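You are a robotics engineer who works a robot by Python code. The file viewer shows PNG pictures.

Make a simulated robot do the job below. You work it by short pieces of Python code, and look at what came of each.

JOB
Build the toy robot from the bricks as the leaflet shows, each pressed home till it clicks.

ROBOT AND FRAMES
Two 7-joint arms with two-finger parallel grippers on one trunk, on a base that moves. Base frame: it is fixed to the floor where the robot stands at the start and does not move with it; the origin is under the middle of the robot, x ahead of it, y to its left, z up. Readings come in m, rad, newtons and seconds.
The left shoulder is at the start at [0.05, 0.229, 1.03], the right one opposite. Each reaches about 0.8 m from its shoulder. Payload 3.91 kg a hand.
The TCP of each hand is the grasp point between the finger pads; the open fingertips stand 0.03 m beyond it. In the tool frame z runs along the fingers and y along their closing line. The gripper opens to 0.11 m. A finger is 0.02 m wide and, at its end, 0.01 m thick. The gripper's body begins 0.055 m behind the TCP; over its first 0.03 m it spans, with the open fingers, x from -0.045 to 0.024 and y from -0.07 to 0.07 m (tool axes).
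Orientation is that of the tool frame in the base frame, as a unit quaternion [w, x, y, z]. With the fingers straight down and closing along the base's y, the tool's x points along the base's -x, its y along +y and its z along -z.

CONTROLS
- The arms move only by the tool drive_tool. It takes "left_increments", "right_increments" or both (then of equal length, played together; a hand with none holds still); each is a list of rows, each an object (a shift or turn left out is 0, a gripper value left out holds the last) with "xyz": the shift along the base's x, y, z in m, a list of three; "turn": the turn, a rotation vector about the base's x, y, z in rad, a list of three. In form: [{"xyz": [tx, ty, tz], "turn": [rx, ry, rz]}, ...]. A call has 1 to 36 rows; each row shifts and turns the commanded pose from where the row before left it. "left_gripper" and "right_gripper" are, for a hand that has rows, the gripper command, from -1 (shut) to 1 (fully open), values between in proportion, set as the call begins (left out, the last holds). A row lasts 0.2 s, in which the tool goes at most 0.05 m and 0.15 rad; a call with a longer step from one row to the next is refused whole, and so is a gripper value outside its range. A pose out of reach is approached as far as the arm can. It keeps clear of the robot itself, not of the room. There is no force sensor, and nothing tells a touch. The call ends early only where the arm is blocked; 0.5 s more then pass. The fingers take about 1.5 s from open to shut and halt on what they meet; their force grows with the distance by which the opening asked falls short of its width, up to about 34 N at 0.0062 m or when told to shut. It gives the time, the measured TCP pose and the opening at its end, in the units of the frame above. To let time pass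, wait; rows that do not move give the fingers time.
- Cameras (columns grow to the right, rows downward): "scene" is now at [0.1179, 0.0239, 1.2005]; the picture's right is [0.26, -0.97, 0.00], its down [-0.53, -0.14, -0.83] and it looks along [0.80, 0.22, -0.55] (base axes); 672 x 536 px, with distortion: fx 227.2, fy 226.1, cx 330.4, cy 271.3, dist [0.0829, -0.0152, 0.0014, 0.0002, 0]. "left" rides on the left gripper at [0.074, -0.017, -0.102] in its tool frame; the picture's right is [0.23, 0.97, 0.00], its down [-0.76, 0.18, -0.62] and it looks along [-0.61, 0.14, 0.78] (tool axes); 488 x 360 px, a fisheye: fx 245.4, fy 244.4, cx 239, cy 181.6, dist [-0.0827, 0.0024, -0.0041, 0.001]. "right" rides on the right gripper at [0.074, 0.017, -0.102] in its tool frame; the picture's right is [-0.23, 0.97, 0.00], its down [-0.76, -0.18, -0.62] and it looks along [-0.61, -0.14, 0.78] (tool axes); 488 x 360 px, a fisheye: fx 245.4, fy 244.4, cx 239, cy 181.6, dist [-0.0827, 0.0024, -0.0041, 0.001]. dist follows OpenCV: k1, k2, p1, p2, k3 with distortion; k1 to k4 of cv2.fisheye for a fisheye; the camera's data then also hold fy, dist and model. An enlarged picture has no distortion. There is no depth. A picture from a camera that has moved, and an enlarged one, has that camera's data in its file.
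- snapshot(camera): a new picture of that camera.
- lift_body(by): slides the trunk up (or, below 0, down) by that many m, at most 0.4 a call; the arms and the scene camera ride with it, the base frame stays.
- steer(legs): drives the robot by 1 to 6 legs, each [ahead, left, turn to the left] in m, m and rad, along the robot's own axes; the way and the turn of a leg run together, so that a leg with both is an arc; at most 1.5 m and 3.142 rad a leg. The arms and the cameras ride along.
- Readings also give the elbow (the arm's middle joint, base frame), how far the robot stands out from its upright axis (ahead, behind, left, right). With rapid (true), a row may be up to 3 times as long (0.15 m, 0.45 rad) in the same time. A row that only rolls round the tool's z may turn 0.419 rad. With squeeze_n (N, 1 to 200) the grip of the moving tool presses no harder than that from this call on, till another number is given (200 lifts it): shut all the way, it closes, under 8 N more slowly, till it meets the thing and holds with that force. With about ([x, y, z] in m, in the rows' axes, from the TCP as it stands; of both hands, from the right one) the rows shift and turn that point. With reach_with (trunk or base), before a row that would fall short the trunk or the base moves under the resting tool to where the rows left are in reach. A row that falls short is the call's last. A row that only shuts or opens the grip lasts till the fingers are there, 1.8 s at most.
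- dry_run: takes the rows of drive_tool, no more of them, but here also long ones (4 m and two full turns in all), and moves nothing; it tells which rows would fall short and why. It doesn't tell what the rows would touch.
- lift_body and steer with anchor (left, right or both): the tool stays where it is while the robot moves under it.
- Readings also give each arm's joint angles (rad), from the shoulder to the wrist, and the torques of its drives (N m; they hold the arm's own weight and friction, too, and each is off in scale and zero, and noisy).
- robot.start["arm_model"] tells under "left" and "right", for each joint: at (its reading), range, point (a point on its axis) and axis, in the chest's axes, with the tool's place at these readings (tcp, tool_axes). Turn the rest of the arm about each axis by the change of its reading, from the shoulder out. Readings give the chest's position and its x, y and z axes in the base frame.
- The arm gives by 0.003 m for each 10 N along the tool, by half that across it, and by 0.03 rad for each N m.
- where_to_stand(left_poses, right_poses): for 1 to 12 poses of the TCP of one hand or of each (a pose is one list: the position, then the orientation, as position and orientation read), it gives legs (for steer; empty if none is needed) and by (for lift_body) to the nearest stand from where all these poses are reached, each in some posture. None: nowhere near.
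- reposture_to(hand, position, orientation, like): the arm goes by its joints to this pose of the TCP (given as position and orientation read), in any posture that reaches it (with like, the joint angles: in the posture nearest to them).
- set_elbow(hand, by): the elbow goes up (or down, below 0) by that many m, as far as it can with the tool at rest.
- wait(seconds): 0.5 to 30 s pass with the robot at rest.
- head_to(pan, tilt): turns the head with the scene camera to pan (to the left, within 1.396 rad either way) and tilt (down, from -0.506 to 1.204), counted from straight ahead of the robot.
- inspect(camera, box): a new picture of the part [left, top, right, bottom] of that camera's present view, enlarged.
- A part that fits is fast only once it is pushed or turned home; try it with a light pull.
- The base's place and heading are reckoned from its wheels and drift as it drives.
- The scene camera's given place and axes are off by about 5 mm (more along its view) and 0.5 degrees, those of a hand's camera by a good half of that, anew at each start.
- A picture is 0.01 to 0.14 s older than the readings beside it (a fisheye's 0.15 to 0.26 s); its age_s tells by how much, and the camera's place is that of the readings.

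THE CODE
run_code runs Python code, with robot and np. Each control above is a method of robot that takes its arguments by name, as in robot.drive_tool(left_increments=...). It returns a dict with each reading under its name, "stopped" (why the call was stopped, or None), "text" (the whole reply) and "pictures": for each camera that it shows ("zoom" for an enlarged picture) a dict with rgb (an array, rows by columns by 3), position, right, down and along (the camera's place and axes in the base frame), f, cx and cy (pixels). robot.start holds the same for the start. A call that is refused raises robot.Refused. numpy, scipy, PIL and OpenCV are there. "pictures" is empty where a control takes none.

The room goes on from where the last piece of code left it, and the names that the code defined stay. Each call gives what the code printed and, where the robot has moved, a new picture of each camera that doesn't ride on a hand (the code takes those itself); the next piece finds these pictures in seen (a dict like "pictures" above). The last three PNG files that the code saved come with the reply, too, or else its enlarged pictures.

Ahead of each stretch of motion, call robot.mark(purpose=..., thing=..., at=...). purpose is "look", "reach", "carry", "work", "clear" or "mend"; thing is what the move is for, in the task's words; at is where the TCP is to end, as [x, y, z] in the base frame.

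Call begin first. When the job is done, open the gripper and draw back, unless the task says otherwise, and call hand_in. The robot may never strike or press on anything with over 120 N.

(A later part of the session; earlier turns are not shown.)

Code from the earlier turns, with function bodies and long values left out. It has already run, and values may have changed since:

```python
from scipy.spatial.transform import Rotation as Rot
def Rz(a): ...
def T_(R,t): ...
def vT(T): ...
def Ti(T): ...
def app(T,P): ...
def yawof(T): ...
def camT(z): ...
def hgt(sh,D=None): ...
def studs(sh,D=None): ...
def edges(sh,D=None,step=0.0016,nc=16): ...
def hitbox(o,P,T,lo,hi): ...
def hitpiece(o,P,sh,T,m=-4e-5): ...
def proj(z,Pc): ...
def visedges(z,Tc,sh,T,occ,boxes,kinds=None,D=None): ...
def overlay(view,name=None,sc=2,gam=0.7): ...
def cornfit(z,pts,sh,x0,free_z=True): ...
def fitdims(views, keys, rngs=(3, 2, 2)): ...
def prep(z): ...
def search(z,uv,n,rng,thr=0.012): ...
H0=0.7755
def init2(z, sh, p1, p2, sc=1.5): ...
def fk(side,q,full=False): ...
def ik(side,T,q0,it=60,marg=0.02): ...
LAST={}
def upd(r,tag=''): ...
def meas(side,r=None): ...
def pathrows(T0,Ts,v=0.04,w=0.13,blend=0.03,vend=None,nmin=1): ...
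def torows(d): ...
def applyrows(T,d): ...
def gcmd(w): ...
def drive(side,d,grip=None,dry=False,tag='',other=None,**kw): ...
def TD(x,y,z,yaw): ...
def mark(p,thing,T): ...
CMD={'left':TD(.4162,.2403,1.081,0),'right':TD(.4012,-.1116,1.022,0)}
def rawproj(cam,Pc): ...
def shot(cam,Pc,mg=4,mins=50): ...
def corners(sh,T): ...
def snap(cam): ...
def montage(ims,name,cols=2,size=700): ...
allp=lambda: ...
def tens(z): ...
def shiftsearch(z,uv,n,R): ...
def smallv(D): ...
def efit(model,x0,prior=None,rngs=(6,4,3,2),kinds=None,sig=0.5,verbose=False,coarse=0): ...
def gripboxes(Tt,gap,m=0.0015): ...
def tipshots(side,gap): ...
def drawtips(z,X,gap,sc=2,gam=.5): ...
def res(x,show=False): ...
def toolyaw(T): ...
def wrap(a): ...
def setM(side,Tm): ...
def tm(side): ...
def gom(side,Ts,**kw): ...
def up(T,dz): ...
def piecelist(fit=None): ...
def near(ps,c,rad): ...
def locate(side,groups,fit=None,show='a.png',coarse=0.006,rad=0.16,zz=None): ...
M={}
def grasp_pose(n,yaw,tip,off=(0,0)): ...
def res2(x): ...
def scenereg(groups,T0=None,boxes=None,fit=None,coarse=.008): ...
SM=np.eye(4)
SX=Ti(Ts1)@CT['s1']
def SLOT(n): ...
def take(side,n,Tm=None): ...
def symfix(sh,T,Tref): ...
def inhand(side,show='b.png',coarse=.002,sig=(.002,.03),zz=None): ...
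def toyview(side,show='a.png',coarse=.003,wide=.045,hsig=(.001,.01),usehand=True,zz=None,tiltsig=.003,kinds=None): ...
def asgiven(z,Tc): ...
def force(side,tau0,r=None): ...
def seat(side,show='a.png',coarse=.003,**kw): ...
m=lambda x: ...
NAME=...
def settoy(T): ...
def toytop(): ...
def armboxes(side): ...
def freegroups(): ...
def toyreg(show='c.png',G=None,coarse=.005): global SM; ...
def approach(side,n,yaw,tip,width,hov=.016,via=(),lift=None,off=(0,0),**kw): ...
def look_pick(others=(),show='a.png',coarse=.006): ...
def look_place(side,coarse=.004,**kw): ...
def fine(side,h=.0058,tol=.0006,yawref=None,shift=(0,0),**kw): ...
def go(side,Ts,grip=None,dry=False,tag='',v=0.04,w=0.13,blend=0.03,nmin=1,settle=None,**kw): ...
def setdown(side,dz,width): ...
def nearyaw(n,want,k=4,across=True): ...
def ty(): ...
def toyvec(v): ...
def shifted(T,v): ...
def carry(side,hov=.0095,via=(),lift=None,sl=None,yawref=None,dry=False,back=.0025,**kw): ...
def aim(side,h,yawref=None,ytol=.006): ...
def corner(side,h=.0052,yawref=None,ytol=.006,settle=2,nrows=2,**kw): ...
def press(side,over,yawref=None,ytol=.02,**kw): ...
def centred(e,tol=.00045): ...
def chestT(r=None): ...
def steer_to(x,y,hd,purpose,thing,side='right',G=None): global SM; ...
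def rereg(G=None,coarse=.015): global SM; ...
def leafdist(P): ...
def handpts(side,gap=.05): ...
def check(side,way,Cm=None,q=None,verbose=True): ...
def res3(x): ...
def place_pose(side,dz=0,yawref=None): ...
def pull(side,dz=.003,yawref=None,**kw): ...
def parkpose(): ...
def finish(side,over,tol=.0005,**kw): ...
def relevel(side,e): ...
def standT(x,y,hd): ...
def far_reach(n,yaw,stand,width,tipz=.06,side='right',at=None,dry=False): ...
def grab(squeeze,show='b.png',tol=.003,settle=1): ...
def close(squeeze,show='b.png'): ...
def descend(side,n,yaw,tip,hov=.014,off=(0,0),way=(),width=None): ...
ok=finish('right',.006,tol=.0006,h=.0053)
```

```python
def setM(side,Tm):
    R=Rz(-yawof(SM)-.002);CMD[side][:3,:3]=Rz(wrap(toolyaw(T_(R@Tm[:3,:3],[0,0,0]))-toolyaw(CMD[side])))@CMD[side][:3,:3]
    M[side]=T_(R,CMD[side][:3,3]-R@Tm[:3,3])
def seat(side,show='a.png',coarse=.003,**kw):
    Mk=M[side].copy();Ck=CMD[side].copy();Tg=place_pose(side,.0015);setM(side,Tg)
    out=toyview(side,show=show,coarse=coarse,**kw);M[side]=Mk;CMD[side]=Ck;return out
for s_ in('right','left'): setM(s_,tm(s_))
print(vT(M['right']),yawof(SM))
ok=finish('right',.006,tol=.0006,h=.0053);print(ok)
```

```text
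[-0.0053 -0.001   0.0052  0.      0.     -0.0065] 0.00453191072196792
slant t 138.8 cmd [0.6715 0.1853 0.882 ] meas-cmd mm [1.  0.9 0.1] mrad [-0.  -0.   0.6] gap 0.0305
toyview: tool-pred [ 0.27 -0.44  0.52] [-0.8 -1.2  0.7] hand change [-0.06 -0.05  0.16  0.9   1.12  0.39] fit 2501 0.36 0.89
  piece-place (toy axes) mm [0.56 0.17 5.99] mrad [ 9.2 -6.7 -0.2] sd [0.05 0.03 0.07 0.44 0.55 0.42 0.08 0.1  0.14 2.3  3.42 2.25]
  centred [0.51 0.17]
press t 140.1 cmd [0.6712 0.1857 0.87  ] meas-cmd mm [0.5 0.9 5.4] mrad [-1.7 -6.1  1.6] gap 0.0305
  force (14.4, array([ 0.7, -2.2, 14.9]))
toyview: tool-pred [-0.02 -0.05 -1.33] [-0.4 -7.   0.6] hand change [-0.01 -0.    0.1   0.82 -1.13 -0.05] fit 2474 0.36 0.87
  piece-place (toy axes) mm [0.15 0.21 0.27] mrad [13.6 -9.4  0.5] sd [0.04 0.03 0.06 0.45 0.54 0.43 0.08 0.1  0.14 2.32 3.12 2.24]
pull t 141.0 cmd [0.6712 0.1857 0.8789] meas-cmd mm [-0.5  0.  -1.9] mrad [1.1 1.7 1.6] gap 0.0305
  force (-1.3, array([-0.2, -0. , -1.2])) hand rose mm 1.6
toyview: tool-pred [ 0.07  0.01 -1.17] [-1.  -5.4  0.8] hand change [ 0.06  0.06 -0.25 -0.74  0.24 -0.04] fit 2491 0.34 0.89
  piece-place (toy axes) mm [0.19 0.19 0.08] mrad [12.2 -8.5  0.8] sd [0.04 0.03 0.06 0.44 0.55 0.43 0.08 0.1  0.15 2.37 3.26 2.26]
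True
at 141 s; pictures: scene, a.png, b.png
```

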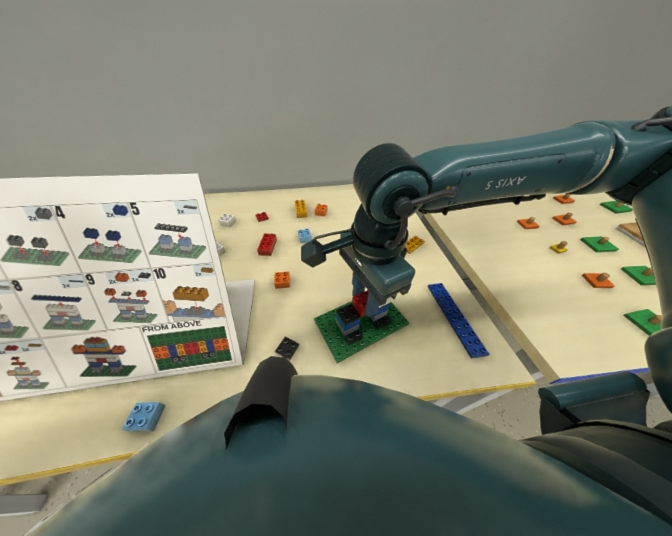

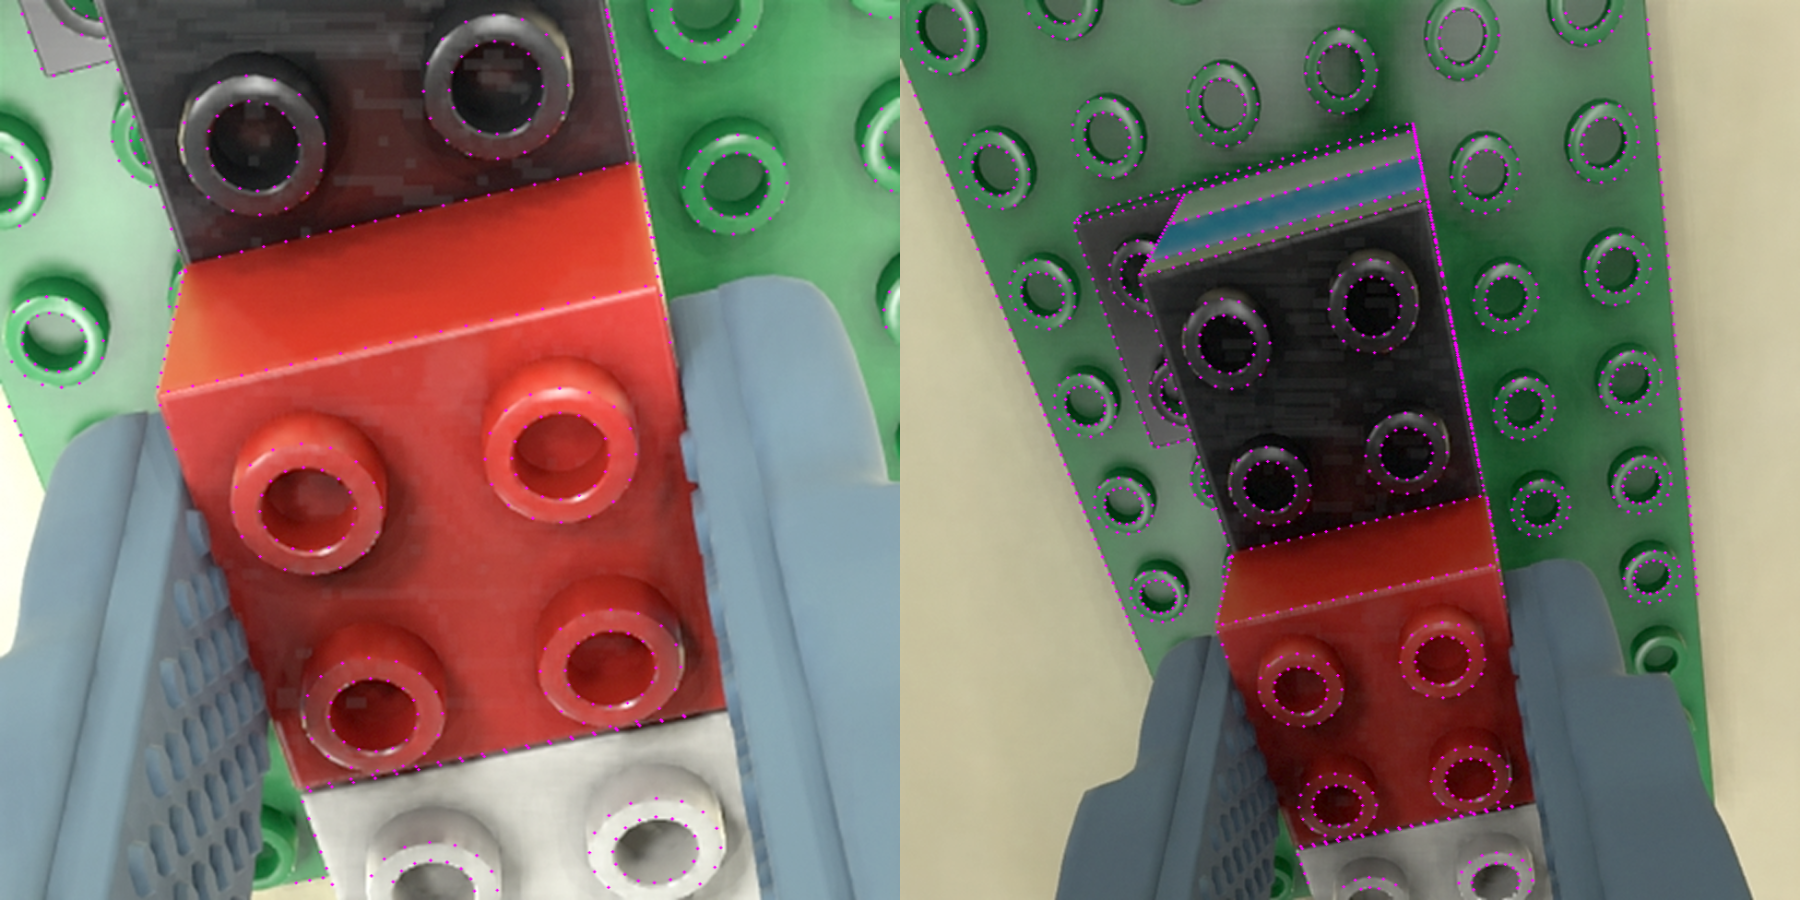

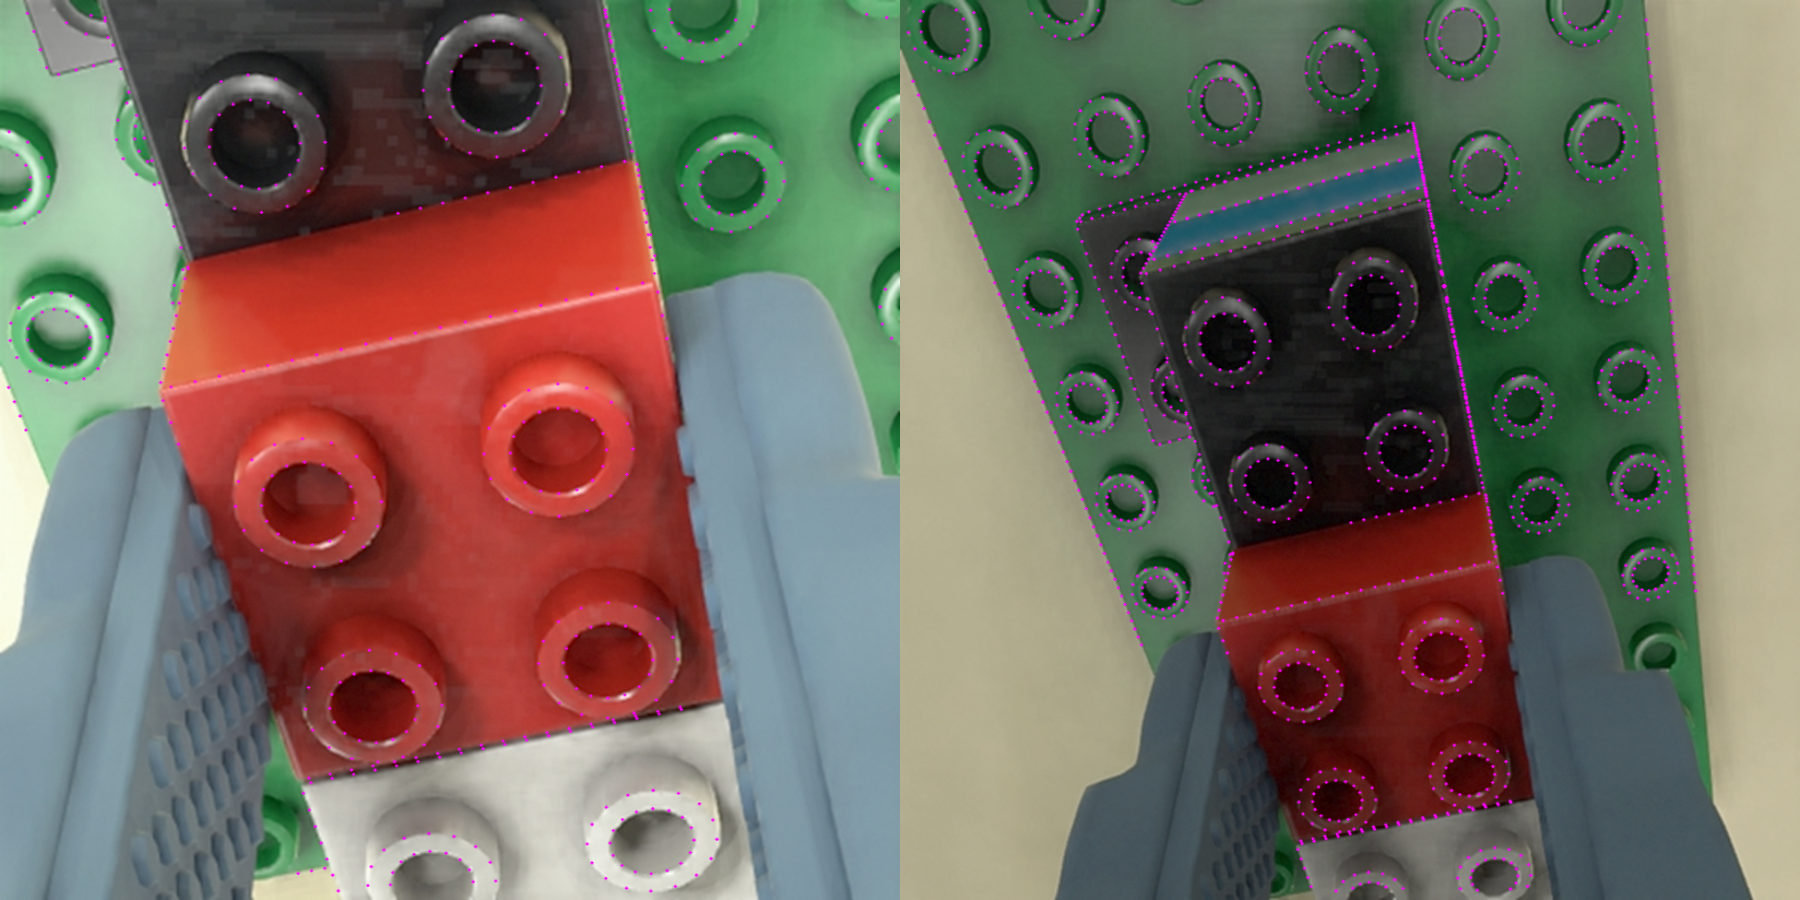

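```python
def hx(th,y):
    t=np.radians(th-3);h=max(.161,(np.sin(np.radians(60)-t)*.161+np.sin(t-np.radians(15))*.235)/np.sin(np.radians(45)))
    return .531-.0525*(y-.274)-h
qs=np.array([1.59,.49,-1.69,.93,-1.49,1.49,-2.26])
def evalstand(n,yaw,st,tip=.0085,zc=1.027,q0=None):
    C=standT(*st);C[2,3]=zc;G=grasp_pose(n,yaw,tip);q=(qs if q0 is None else q0).copy()
    T=C@fk('right',q);q[6]-=wrap(yaw-toolyaw(T))
    for Tt in (up(G,.06),G):
        q,e=ik('right',Ti(C)@Tt,q)
    Tt,p,a=fk('right',q,True);p=app(C,p);s=np.linspace(0,1,20)[:,None]
    room=[leafdist(p[1]+s*(p[3]-p[1])).min()-.065,leafdist(p[3]+s*(p[5]-p[3])).min()-.055,leafdist(app(G,handpts('right'))).min()]
    return np.linalg.norm(p[5]-p[1]),np.array(room),e,q,p
for n,yw in(('white2',np.radians(-21.4)),('w26',np.radians(44.2)),('w26',np.radians(-135.8)),('redpl',np.radians(-69))):
    print(n,np.degrees(yw))
    for th in(35,45,55,62):
        for y in(.23,.27,.31,.35):
            st=(hx(th,y),y,th);d,room,e,q,p=evalstand(n,yw,st)
            if d<.592 and e<1e-3: print('  ',np.round(st,3),'reach %.3f'%d,np.round(room,3),np.round(q,2))
```

```text
white2 -21.4
   [ 0.297  0.31  55.   ] reach 0.590 [0.059 0.06  0.17 ] [ 1.57  0.77 -1.69  0.66 -1.48  1.5  -1.92]
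   [ 0.295  0.35  55.   ] reach 0.574 [0.062 0.067 0.17 ] [ 1.58  0.92 -1.7   0.84 -1.49  1.49 -1.89]
   [ 0.296  0.27  62.   ] reach 0.590 [0.067 0.068 0.17 ] [ 1.57  0.87 -1.69  0.67 -1.48  1.5  -1.89]
   [ 0.294  0.31  62.   ] reach 0.572 [0.07  0.075 0.17 ] [ 1.59  1.02 -1.7   0.85 -1.49  1.49 -1.86]
   [ 0.292  0.35  62.   ] reach 0.557 [0.063 0.075 0.17 ] [ 1.6   1.15 -1.72  0.98 -1.49  1.48 -1.86]
w26 44.2
   [ 0.325  0.31  35.   ] reach 0.580 [0.074 0.026 0.081] [ 1.57  0.26 -1.69  0.78 -1.49  1.49 -2.79]
   [ 0.323  0.35  35.   ] reach 0.555 [0.083 0.035 0.081] [ 1.59  0.42 -1.69  0.99 -1.5   1.48 -2.74]
   [ 0.31  0.27 45.  ] reach 0.577 [0.079 0.032 0.081] [ 1.58  0.43 -1.69  0.8  -1.49  1.49 -2.76]
   [ 0.308  0.31  45.   ] reach 0.553 [0.088 0.041 0.081] [ 1.59  0.59 -1.7   1.01 -1.5   1.48 -2.7 ]
   [ 0.306  0.35  45.   ] reach 0.530 [0.091 0.045 0.081] [ 1.6   0.73 -1.71  1.18 -1.51  1.47 -2.68]
   [ 0.302  0.23  55.   ] reach 0.572 [0.087 0.039 0.081] [ 1.58  0.61 -1.69  0.85 -1.49  1.49 -2.72]
   [ 0.3   0.27 55.  ] reach 0.547 [0.096 0.048 0.081] [ 1.59  0.76 -1.7   1.06 -1.5   1.48 -2.66]
   [ 0.297  0.31  55.   ] reach 0.523 [0.096 0.051 0.081] [ 1.61  0.9  -1.71  1.22 -1.51  1.47 -2.64]
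   [ 0.295  0.35  55.   ] reach 0.502 [0.09  0.051 0.081] [ 1.62  1.03 -1.72  1.35 -1.52  1.47 -2.64]
   [ 0.298  0.23  62.   ] reach 0.549 [0.099 0.051 0.081] [ 1.6   0.85 -1.7   1.04 -1.5   1.48 -2.65]
   [ 0.296  0.27  62.   ] reach 0.525 [0.101 0.055 0.081] [ 1.61  0.99 -1.72  1.21 -1.51  1.47 -2.62]
   [ 0.294  0.31  62.   ] reach 0.502 [0.096 0.056 0.081] [ 1.63  1.12 -1.73  1.34 -1.52  1.47 -2.61]
   [ 0.292  0.35  62.   ] reach 0.482 [0.085 0.054 0.081] [ 1.64  1.25 -1.74  1.46 -1.54  1.47 -2.63]
w26 -135.80000000000004
   [ 0.325  0.31  35.   ] reach 0.580 [0.074 0.026 0.127] [ 1.57  0.26 -1.69  0.78 -1.49  1.49  0.35]
   [ 0.323  0.35  35.   ] reach 0.555 [0.083 0.035 0.127] [ 1.59  0.42 -1.69  0.99 -1.5   1.48  0.4 ]
   [ 0.31  0.27 45.  ] reach 0.577 [0.079 0.032 0.127] [ 1.58  0.43 -1.69  0.8  -1.49  1.49  0.38]
   [ 0.308  0.31  45.   ] reach 0.553 [0.089 0.041 0.127] [ 1.59  0.59 -1.7   1.02 -1.5   1.48  0.44]
   [ 0.306  0.35  45.   ] reach 0.530 [0.091 0.045 0.127] [ 1.6   0.73 -1.71  1.18 -1.51  1.47  0.46]
   [ 0.302  0.23  55.   ] reach 0.572 [0.087 0.039 0.127] [ 1.58  0.61 -1.69  0.85 -1.49  1.49  0.43]
   [ 0.3   0.27 55.  ] reach 0.547 [0.096 0.048 0.127] [ 1.59  0.76 -1.7   1.06 -1.5   1.48  0.48]
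   [ 0.297  0.31  55.   ] reach 0.523 [0.096 0.051 0.127] [ 1.61  0.9  -1.71  1.22 -1.51  1.47  0.5 ]
   [ 0.295  0.35  55.   ] reach 0.502 [0.091 0.051 0.127] [ 1.62  1.03 -1.72  1.35 -1.52  1.47  0.5 ]
   [ 0.298  0.23  62.   ] reach 0.549 [0.099 0.051 0.127] [ 1.6   0.85 -1.7   1.04 -1.5   1.48  0.5 ]
   [ 0.296  0.27  62.   ] reach 0.525 [0.101 0.055 0.127] [ 1.61  0.99 -1.72  1.21 -1.51  1.47  0.52]
   [ 0.294  0.31  62.   ] reach 0.502 [0.096 0.056 0.127] [ 1.63  1.12 -1.73  1.34 -1.52  1.47  0.53]
   [ 0.292  0.35  62.   ] reach 0.482 [0.085 0.054 0.127] [ 1.64  1.25 -1.74  1.46 -1.54  1.47  0.52]
redpl -69.0
   [ 0.308  0.31  45.   ] reach 0.591 [0.123 0.116 0.231] [ 1.57  0.7  -1.69  0.65 -1.48  1.5  -1.2 ]
   [ 0.306  0.35  45.   ] reach 0.578 [0.12  0.117 0.231] [ 1.58  0.83 -1.7   0.8  -1.48  1.49 -1.19]
   [ 0.3   0.27 55.  ] reach 0.582 [0.138 0.129 0.231] [ 1.58  0.91 -1.7   0.75 -1.48  1.49 -1.14]
   [ 0.297  0.31  55.   ] reach 0.569 [0.131 0.129 0.231] [ 1.59  1.03 -1.71  0.88 -1.49  1.49 -1.14]
   [ 0.295  0.35  55.   ] reach 0.559 [0.118 0.124 0.231] [ 1.6   1.15 -1.72  0.97 -1.49  1.48 -1.16]
   [ 0.298  0.23  62.   ] reach 0.580 [0.147 0.137 0.231] [ 1.58  1.01 -1.7   0.77 -1.48  1.49 -1.1 ]
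   [ 0.296  0.27  62.   ] reach 0.566 [0.141 0.137 0.231] [ 1.6   1.14 -1.71  0.91 -1.49  1.48 -1.1 ]
   [ 0.294  0.31  62.   ] reach 0.555 [0.127 0.133 0.231] [ 1.61  1.26 -1.73  1.   -1.5   1.48 -1.12]
   [ 0.292  0.35  62.   ] reach 0.546 [0.11  0.126 0.231] [ 1.63  1.36 -1.74  1.07 -1.51  1.48 -1.15]
at 141 s; pictures: none, as the robot has not moved
```

```python
def far_reach(n,yaw,stand,width,tipz=.06,side='right',at=None,dry=False):
    G=grasp_pose(n,yaw,tipz) if at is None else at
    Cm=Ti(M[side])@chestT();W=Cm@Ti(standT(*stand))@G;T0=tm(side);zt=max(toytop()+.03+.02,W[2,3])
    A=up(T0,zt-T0[2,3]);d=W[:2,3]-T0[:2,3];L=np.linalg.norm(d);way=[A]
    if zt>W[2,3]+.02:
        B=A.copy();B[:2,3]+=d/L*.13;B[:3,:3]=Rot.from_rotvec(Rot.from_matrix(W[:3,:3]@A[:3,:3].T).as_rotvec()*.13/L).as_matrix()@A[:3,:3];way.append(B)
    way.append(W)
    r=gom(side,way,dry=True,blend=.025,settle=0)
    if 'short' in r['text']: raise RuntimeError('short')
    if dry: return way
    mark('reach',NAME[n],M[side]@G)
    gom(side,way,grip=gcmd(width),tag='stretch',blend=.025,settle=0)
    toyreg()
    steer_to(*stand,'reach',NAME[n]);rereg()
setdown('right',.0029,.040)
yw=nearyaw('white2',-.4)
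far_reach('white2',yw,(.294,.32,61),.043)
print(tm('right')[:3,3],np.degrees(toolyaw(tm('right'))),LAST['right_elbow'])
check('right',[grasp_pose('white2',yw,.0085)]);
```

```text
set down t 141.6 cmd [0.6712 0.1857 0.876 ] meas-cmd mm [ 0.3 -0.4 -0.1] mrad [ 0.5 -2.8 -0.1] gap 0.0305
open t 142.1 cmd [0.6712 0.1857 0.876 ] meas-cmd mm [ 0.3 -0.4  0. ] mrad [-1.1 -1.7 -0.1] gap 0.0407
dry 14 every row is in reach
stretch t 145.4 cmd [ 0.9179 -0.2225  0.8655] meas-cmd mm [-1.2 -0.4 -3.1] mrad [5.6 0.7 2.7] gap 0.0437
scenereg [-0.16  0.1  -0.12] [-0.3 -0.3 -0. ] 4271 0.27 0.96
toy moved [ 0.35 -0.88 -2.  ] 3237 0.84
steer t 148.3 leg [-0.0229  0.0697] 0.9591567621069013 chest [0.2918, 0.3164, 1.0373] 60.26364687002519 stopped None
Traceback (most recent call last):
  File "code68", line 17, in <module>
    far_reach('white2',yw,(.294,.32,61),.043)
    ~~~~~~~~~^^^^^^^^^^^^^^^^^^^^^^^^^^^^^^^^
  File "code68", line 14, in far_reach
    steer_to(*stand,'reach',NAME[n]);rereg()
                                     ~~~~~^^
  File "code22", line 3, in scenereg
    zz=[shot('scene',app(Ti(T0),np.vstack([corners(PC[n]['sh'],PC[n]['T']) for n in g])),mg=8) for g in groups]
        ~~~~^^^^^^^^^^^^^^^^^^^^^^^^^^^^^^^^^^^^^^^^^^^^^^^^^^^^^^^^^^^^^^^^^^^^^^^^^^^^^^^^^^
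Refused: 767 is not a number from 0 to 672
at 148 s; pictures: scene, c.png
```

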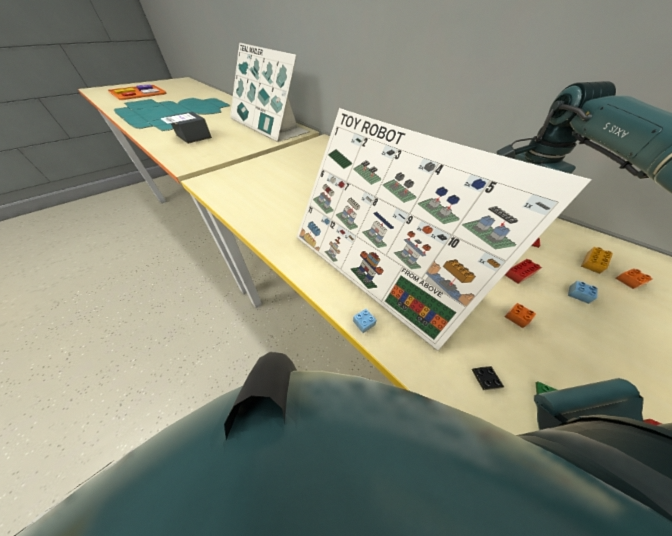

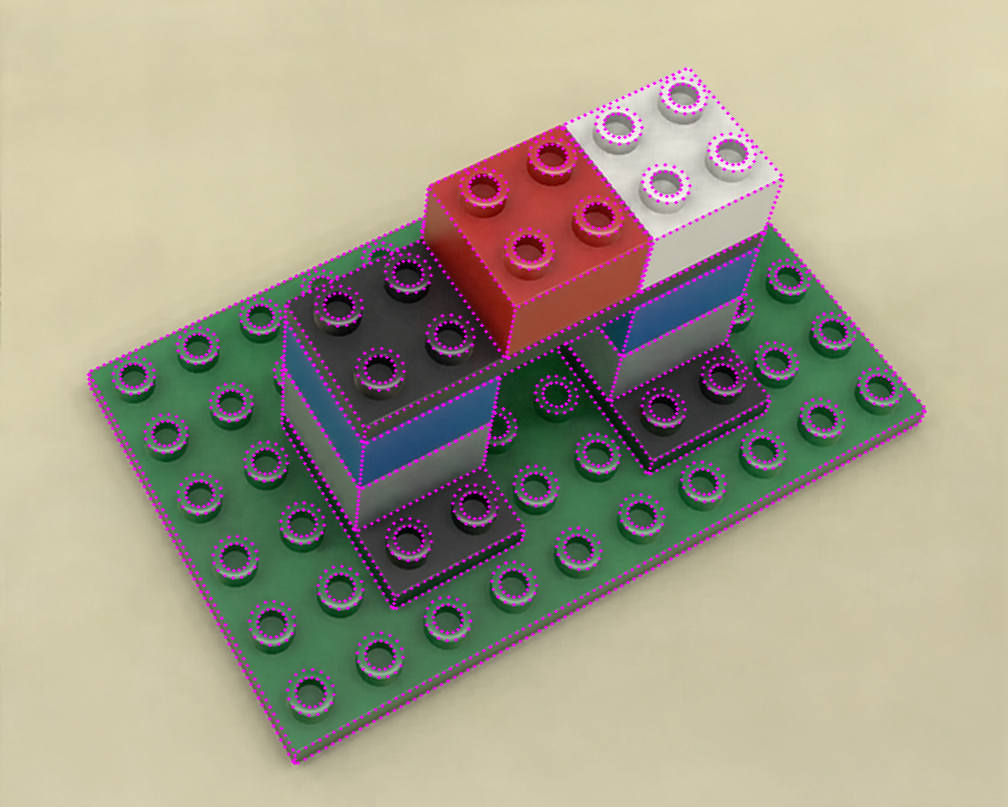

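```python
def rereg(G=None,coarse=.012):
    global SM
    bx=armboxes('right')+armboxes('left');S0=SM.copy()
    Tc,Tg,vs=scenereg(G or freegroups(),boxes=bx,coarse=coarse);SM=Tc@Ti(SX)@Ti(Tg)
    D=SM@Ti(S0);c=np.array([.8,.25,H0]);a=yawof(D);t=app(D,c)-Rz(a)@c;t[2]=0;D=T_(Rz(a),t)
    for s in M: M[s]=M[s]@Ti(D)
    print('  map shift at table',np.round((app(D,c)-c)*1e3,1),round(a*1e3,1));return vs
vs=rereg([['lbF'],['k22'],['or2'],['yel','lb1','or1']])
print(tm('right')[:3,3],np.degrees(toolyaw(tm('right'))),LAST['right_elbow'])
q,b=check('right',[grasp_pose('white2',yw,.0085)])
assert min(b.values())>.04
descend('right','white2',yw,.0085)
look_pick(['w26']);
```

```text
scenereg [ 3.18  0.86 -1.05] [-5.5 -0.9  2.1] 1329 0.42 0.82
  map shift at table [ 3.9 -0.5  0. ] 2.1
[1.0337 0.5025 0.8608] -21.673733121942533 [0.8234, 0.2707, 1.0392]
room {'upper': 0.074, 'fore': 0.08, 'wrist': 0.208, 'hand': 0.16} ik err 0.0 q [ 1.51  1.02 -1.57  0.89 -1.56  1.51 -1.84] elbow [0.8321 0.2809 1.0226] reach 0.568
dry 5 every row is in reach
hover white2 t 149.2 cmd [1.0223 0.501  0.8433] meas-cmd mm [-0.  -1.8 -2.9] mrad [ 2.3  1.6 -1.6] gap 0.0437
locate: map-pred mm [-4.55  0.63 -0.68] mrad [ 3.6  1.1 -0.3] sd [0.07 0.04 0.06 0.74 1.14 0.35] 1361 0.43 0.83 tips above table 32.5
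at 149 s; pictures: scene, a.png
```

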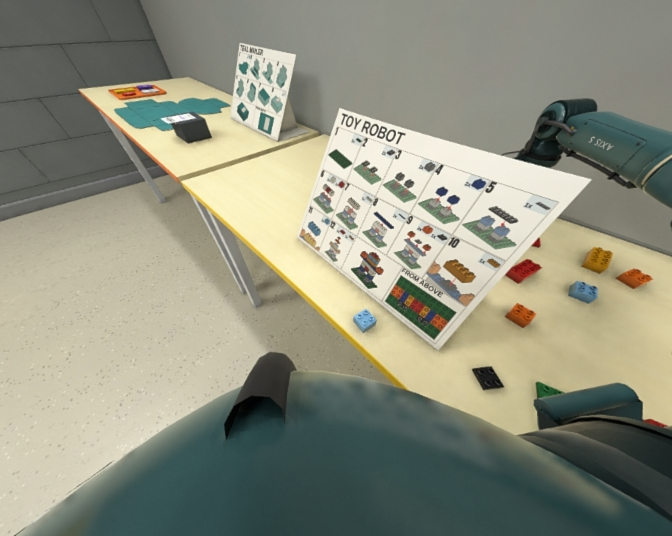

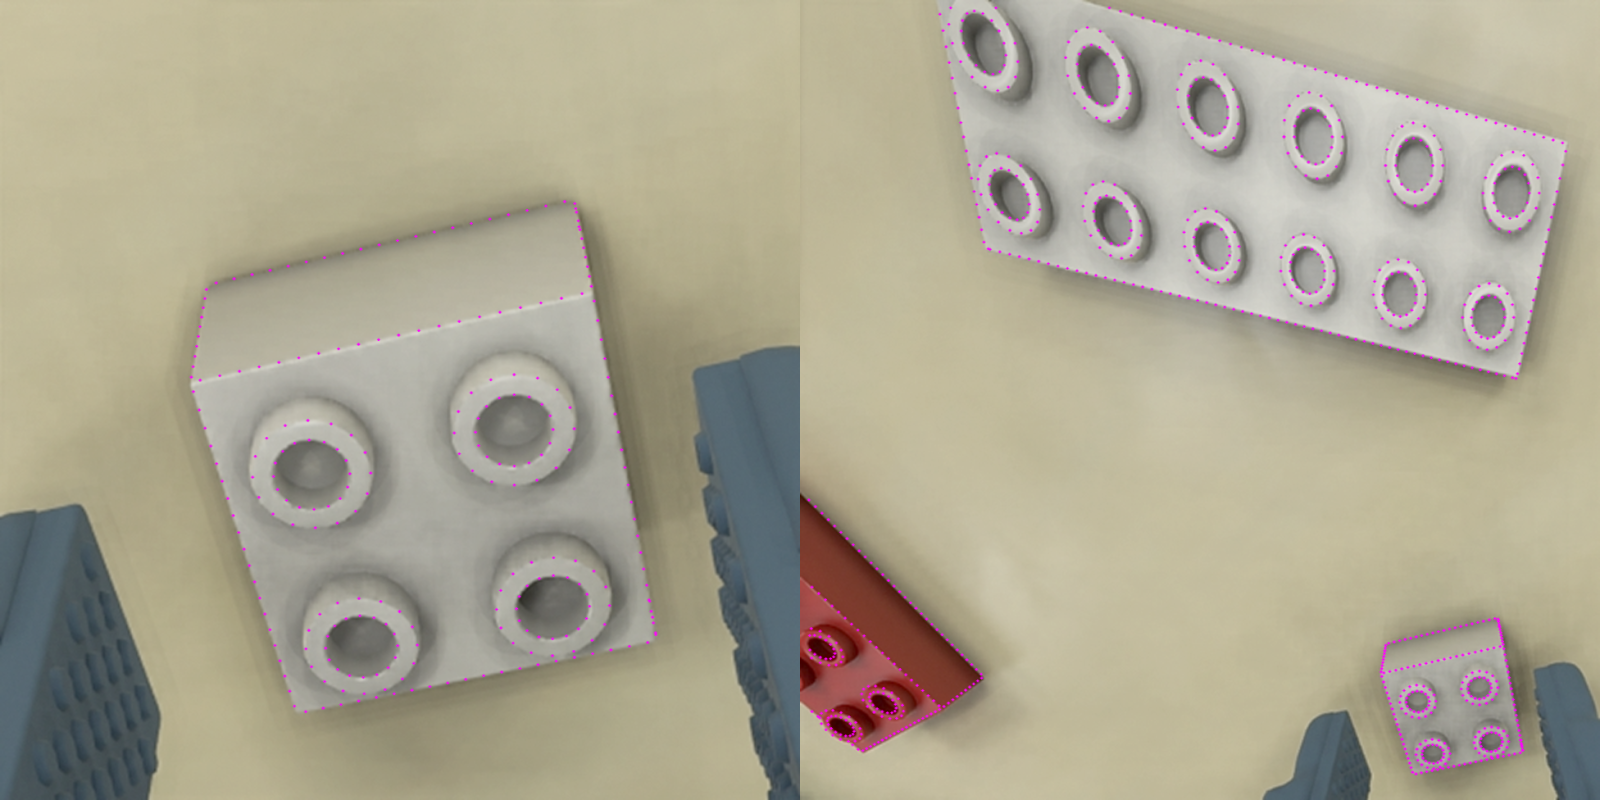

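```python
Msave=M['right'].copy();Msave[:3,3]+=[-.00455,.00063,-.00068]
grab(30,tol=.0035)
def bring_back(n,Msave,home=(.350,.272,6),lift=.06):
    mark('carry',NAME[n],M['right']@place_pose('right'))
    go('right',up(CMD['right'],lift),tag='lift',settle=0,v=.025)
    M['right']=Msave.copy()
    steer_to(*home,'carry',NAME[n]);rereg()
bring_back('white2',Msave)
carry('right',lift=0,sl=(1.6,1.))
e=look_place('right',coarse=.005)
```

```text
down t 150.5 cmd [1.0269 0.5003 0.8194] meas-cmd mm [-0.8 -1.9 -1.8] mrad [ 2.3  1.6 -1.6] gap 0.0437
locate: map-pred mm [ 0.61 -0.4   0.23] mrad [ 0.1  0.3 -0.5] sd [0.08 0.05 0.14 1.91 2.17 1.59] 306 0.3 0.9 tips above table 8.7
  off in tool axes [-0.7 -0.1 -0.2]
close t 151.4 cmd [1.0269 0.5003 0.8194] meas-cmd mm [-0.8 -1.9 -1.9] mrad [ 2.3  1.6 -1.2] gap 0.0305
inhand: bottom centre in tool mm [ 0.88  0.08 38.18] mrad [-3.9  2.7 -6.5] change [ 0.06 -0.16  0.55 -2.68  3.94  6.06] sd [0.1  0.12 0.16 2.86 4.4  2.81] 240 0.38 0.84
lift t 152.6 cmd [1.0269 0.5003 0.8794] meas-cmd mm [ 1.2 -2.3 -2.1] mrad [ 2.3  1.6 -1.2] gap 0.0305
steer t 155.7 leg [ 0.0183 -0.0685] -0.9559863283679424 chest [0.3417, 0.2687, 1.0361] 4.364429138060277 stopped None
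scenereg [-2.95 -0.4   0.22] [ 5.5  1.  -1.7] 4368 0.27 0.96
  map shift at table [-3.4  1.3  0. ] -1.7
dry 21 every row is in reach
carry white2 t 159.9 cmd [0.6546 0.216  0.8851] meas-cmd mm [-1.5 -1.  -0.9] mrad [ 5.6  1.1 -1.4] gap 0.0305
inhand: bottom centre in tool mm [ 0.58 -0.03 38.34] mrad [-0.7 -5.1 -4.5] change [ 0.11  0.3  -0.16  7.82 -3.24 -2.04] sd [0.09 0.12 0.17 2.71 3.69 2.64] 233 0.39 0.76
toyview: tool-pred [-2.47 -1.9  -0.17] [ 2.8 -3.2 -5.6] hand change [-0.04 -0.07  0.19  0.32  0.11 -0.15] fit 2336 0.38 0.88
  piece-place (toy axes) mm [-3.01 -5.41  9.37] mrad [ 4.9 -4.1 -7.8] sd [0.07 0.05 0.07 0.6  0.68 0.49 0.08 0.1  0.15 2.45 3.27 2.34]
at 160 s; pictures: scene, b.png, a.png
```

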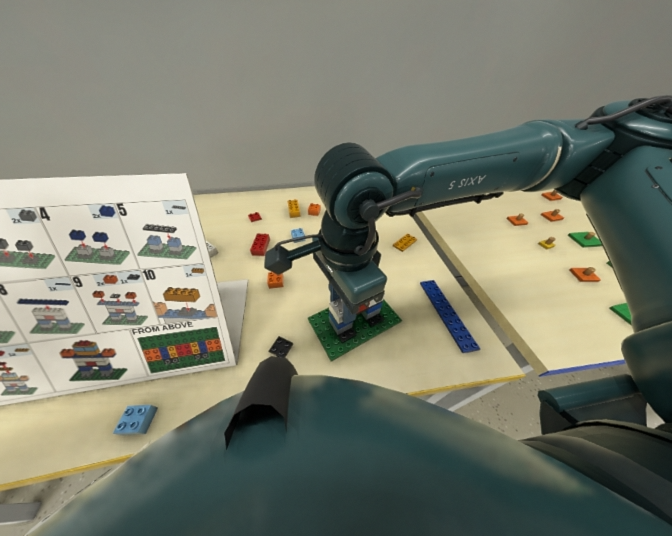

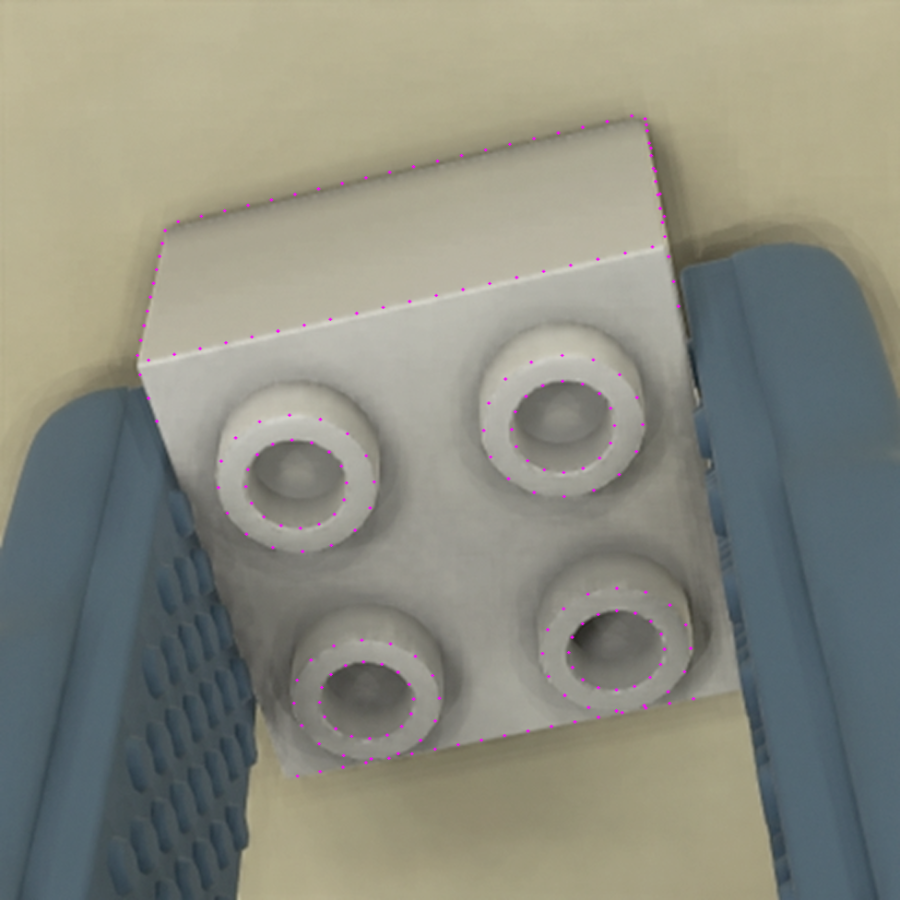

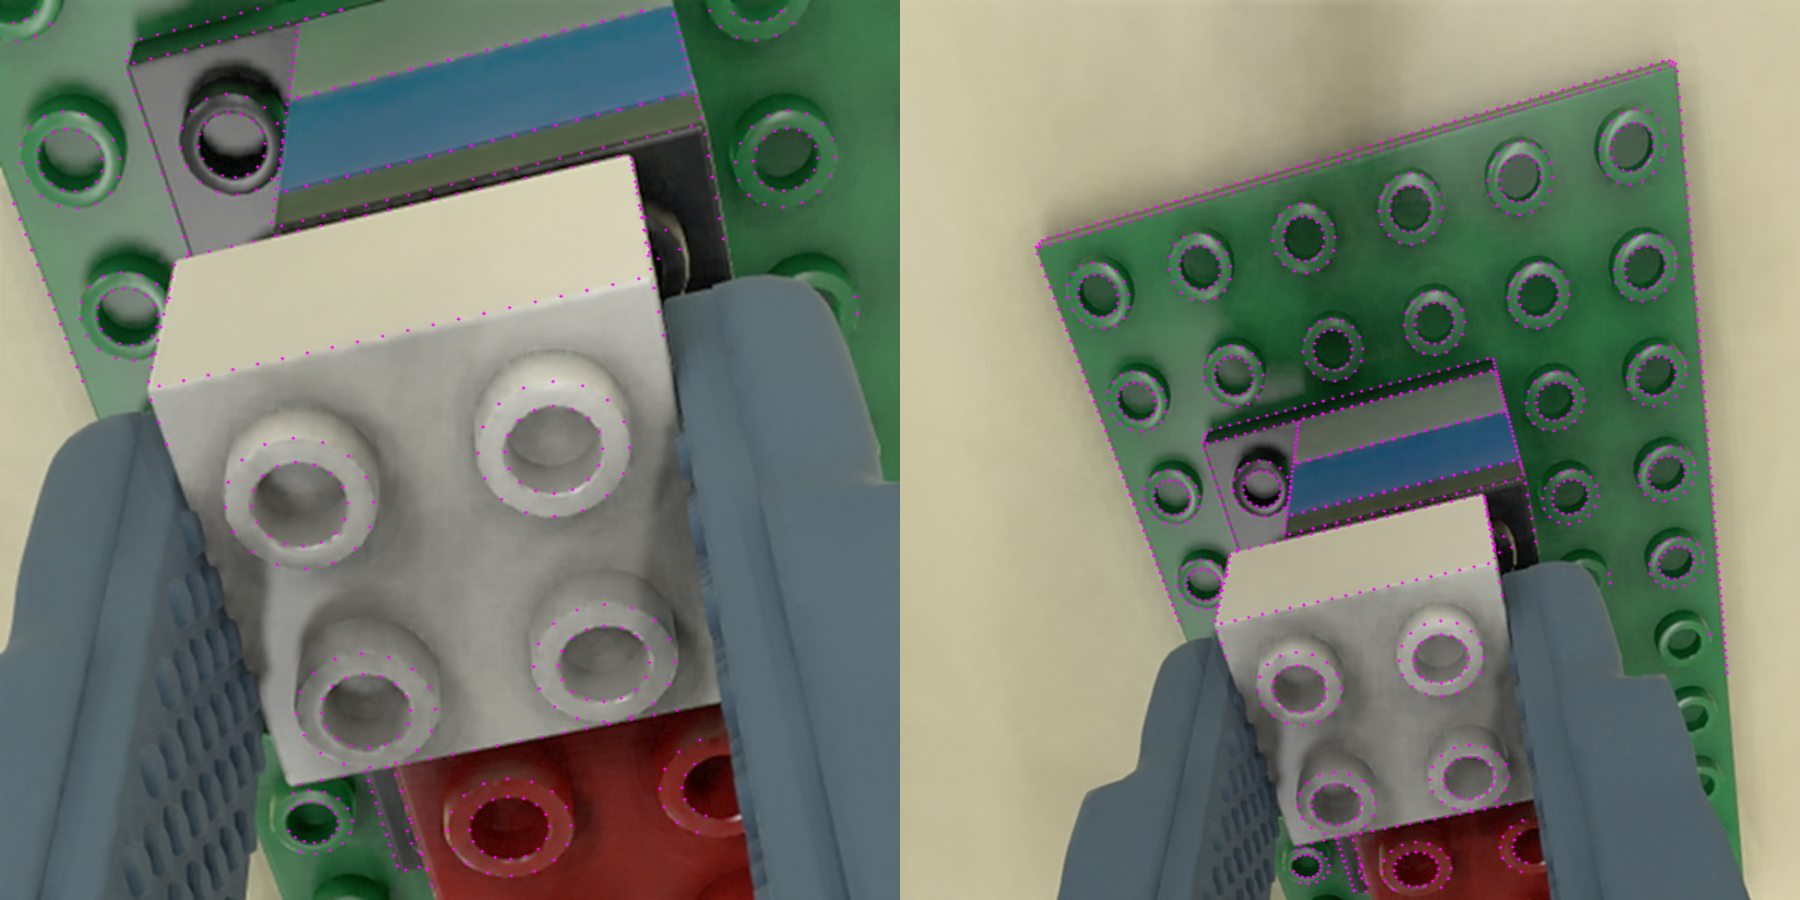

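```python
ok=finish('right',.006,tol=.0006,h=.0053);print(ok)
```

```text
slant t 160.8 cmd [0.6609 0.2153 0.881 ] meas-cmd mm [-1.6 -0.4 -1. ] mrad [ 6.6 -4.5  3.6] gap 0.0305
toyview: tool-pred [0.01 0.19 0.17] [ 0.9 -3.3  1.6] hand change [ 0.03  0.05 -0.22 -0.89  1.01  0.53] fit 2509 0.37 0.89
  piece-place (toy axes) mm [-0.06  0.18  5.25] mrad [ 5.2 -5.   2.1] sd [0.07 0.05 0.07 0.57 0.76 0.5  0.07 0.1  0.15 2.42 3.13 2.31]
  centred [-0.11  0.18]
press t 162.1 cmd [0.6609 0.2151 0.8697] meas-cmd mm [-2.  -1.5  5.4] mrad [ 4.4 -7.8  4.8] gap 0.0305
  force (15.0, array([-1.3, -2.4, 16.8]))
toyview: tool-pred [-0.08  0.15 -1.41] [ 0.5 -6.1  1.1] hand change [-0.02 -0.    0.15  0.83 -0.86 -0.12] fit 2360 0.36 0.88
  piece-place (toy axes) mm [-0.1   0.22  0.24] mrad [ 6.8 -7.3  1. ] sd [0.06 0.05 0.07 0.63 0.68 0.56 0.08 0.1  0.15 2.47 3.24 2.35]
pull t 163.0 cmd [0.6609 0.2151 0.8786] meas-cmd mm [-1.7 -1.2 -1.8] mrad [ 6.6 -4.5  4.8] gap 0.0305
  force (-1.5, array([-0.4,  0.1, -1.4])) hand rose mm 1.7
toyview: tool-pred [-0.06  0.18 -1.28] [-0.4 -4.9  1.1] hand change [-0.    0.    0.01  0.31 -0.07 -0.59] fit 2361 0.37 0.87
  piece-place (toy axes) mm [-0.1   0.18  0.23] mrad [ 5.2 -8.   0.5] sd [0.06 0.05 0.08 0.66 0.68 0.56 0.08 0.1  0.15 2.46 3.18 2.32]
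True
at 163 s; pictures: scene, a.png, b.png
```

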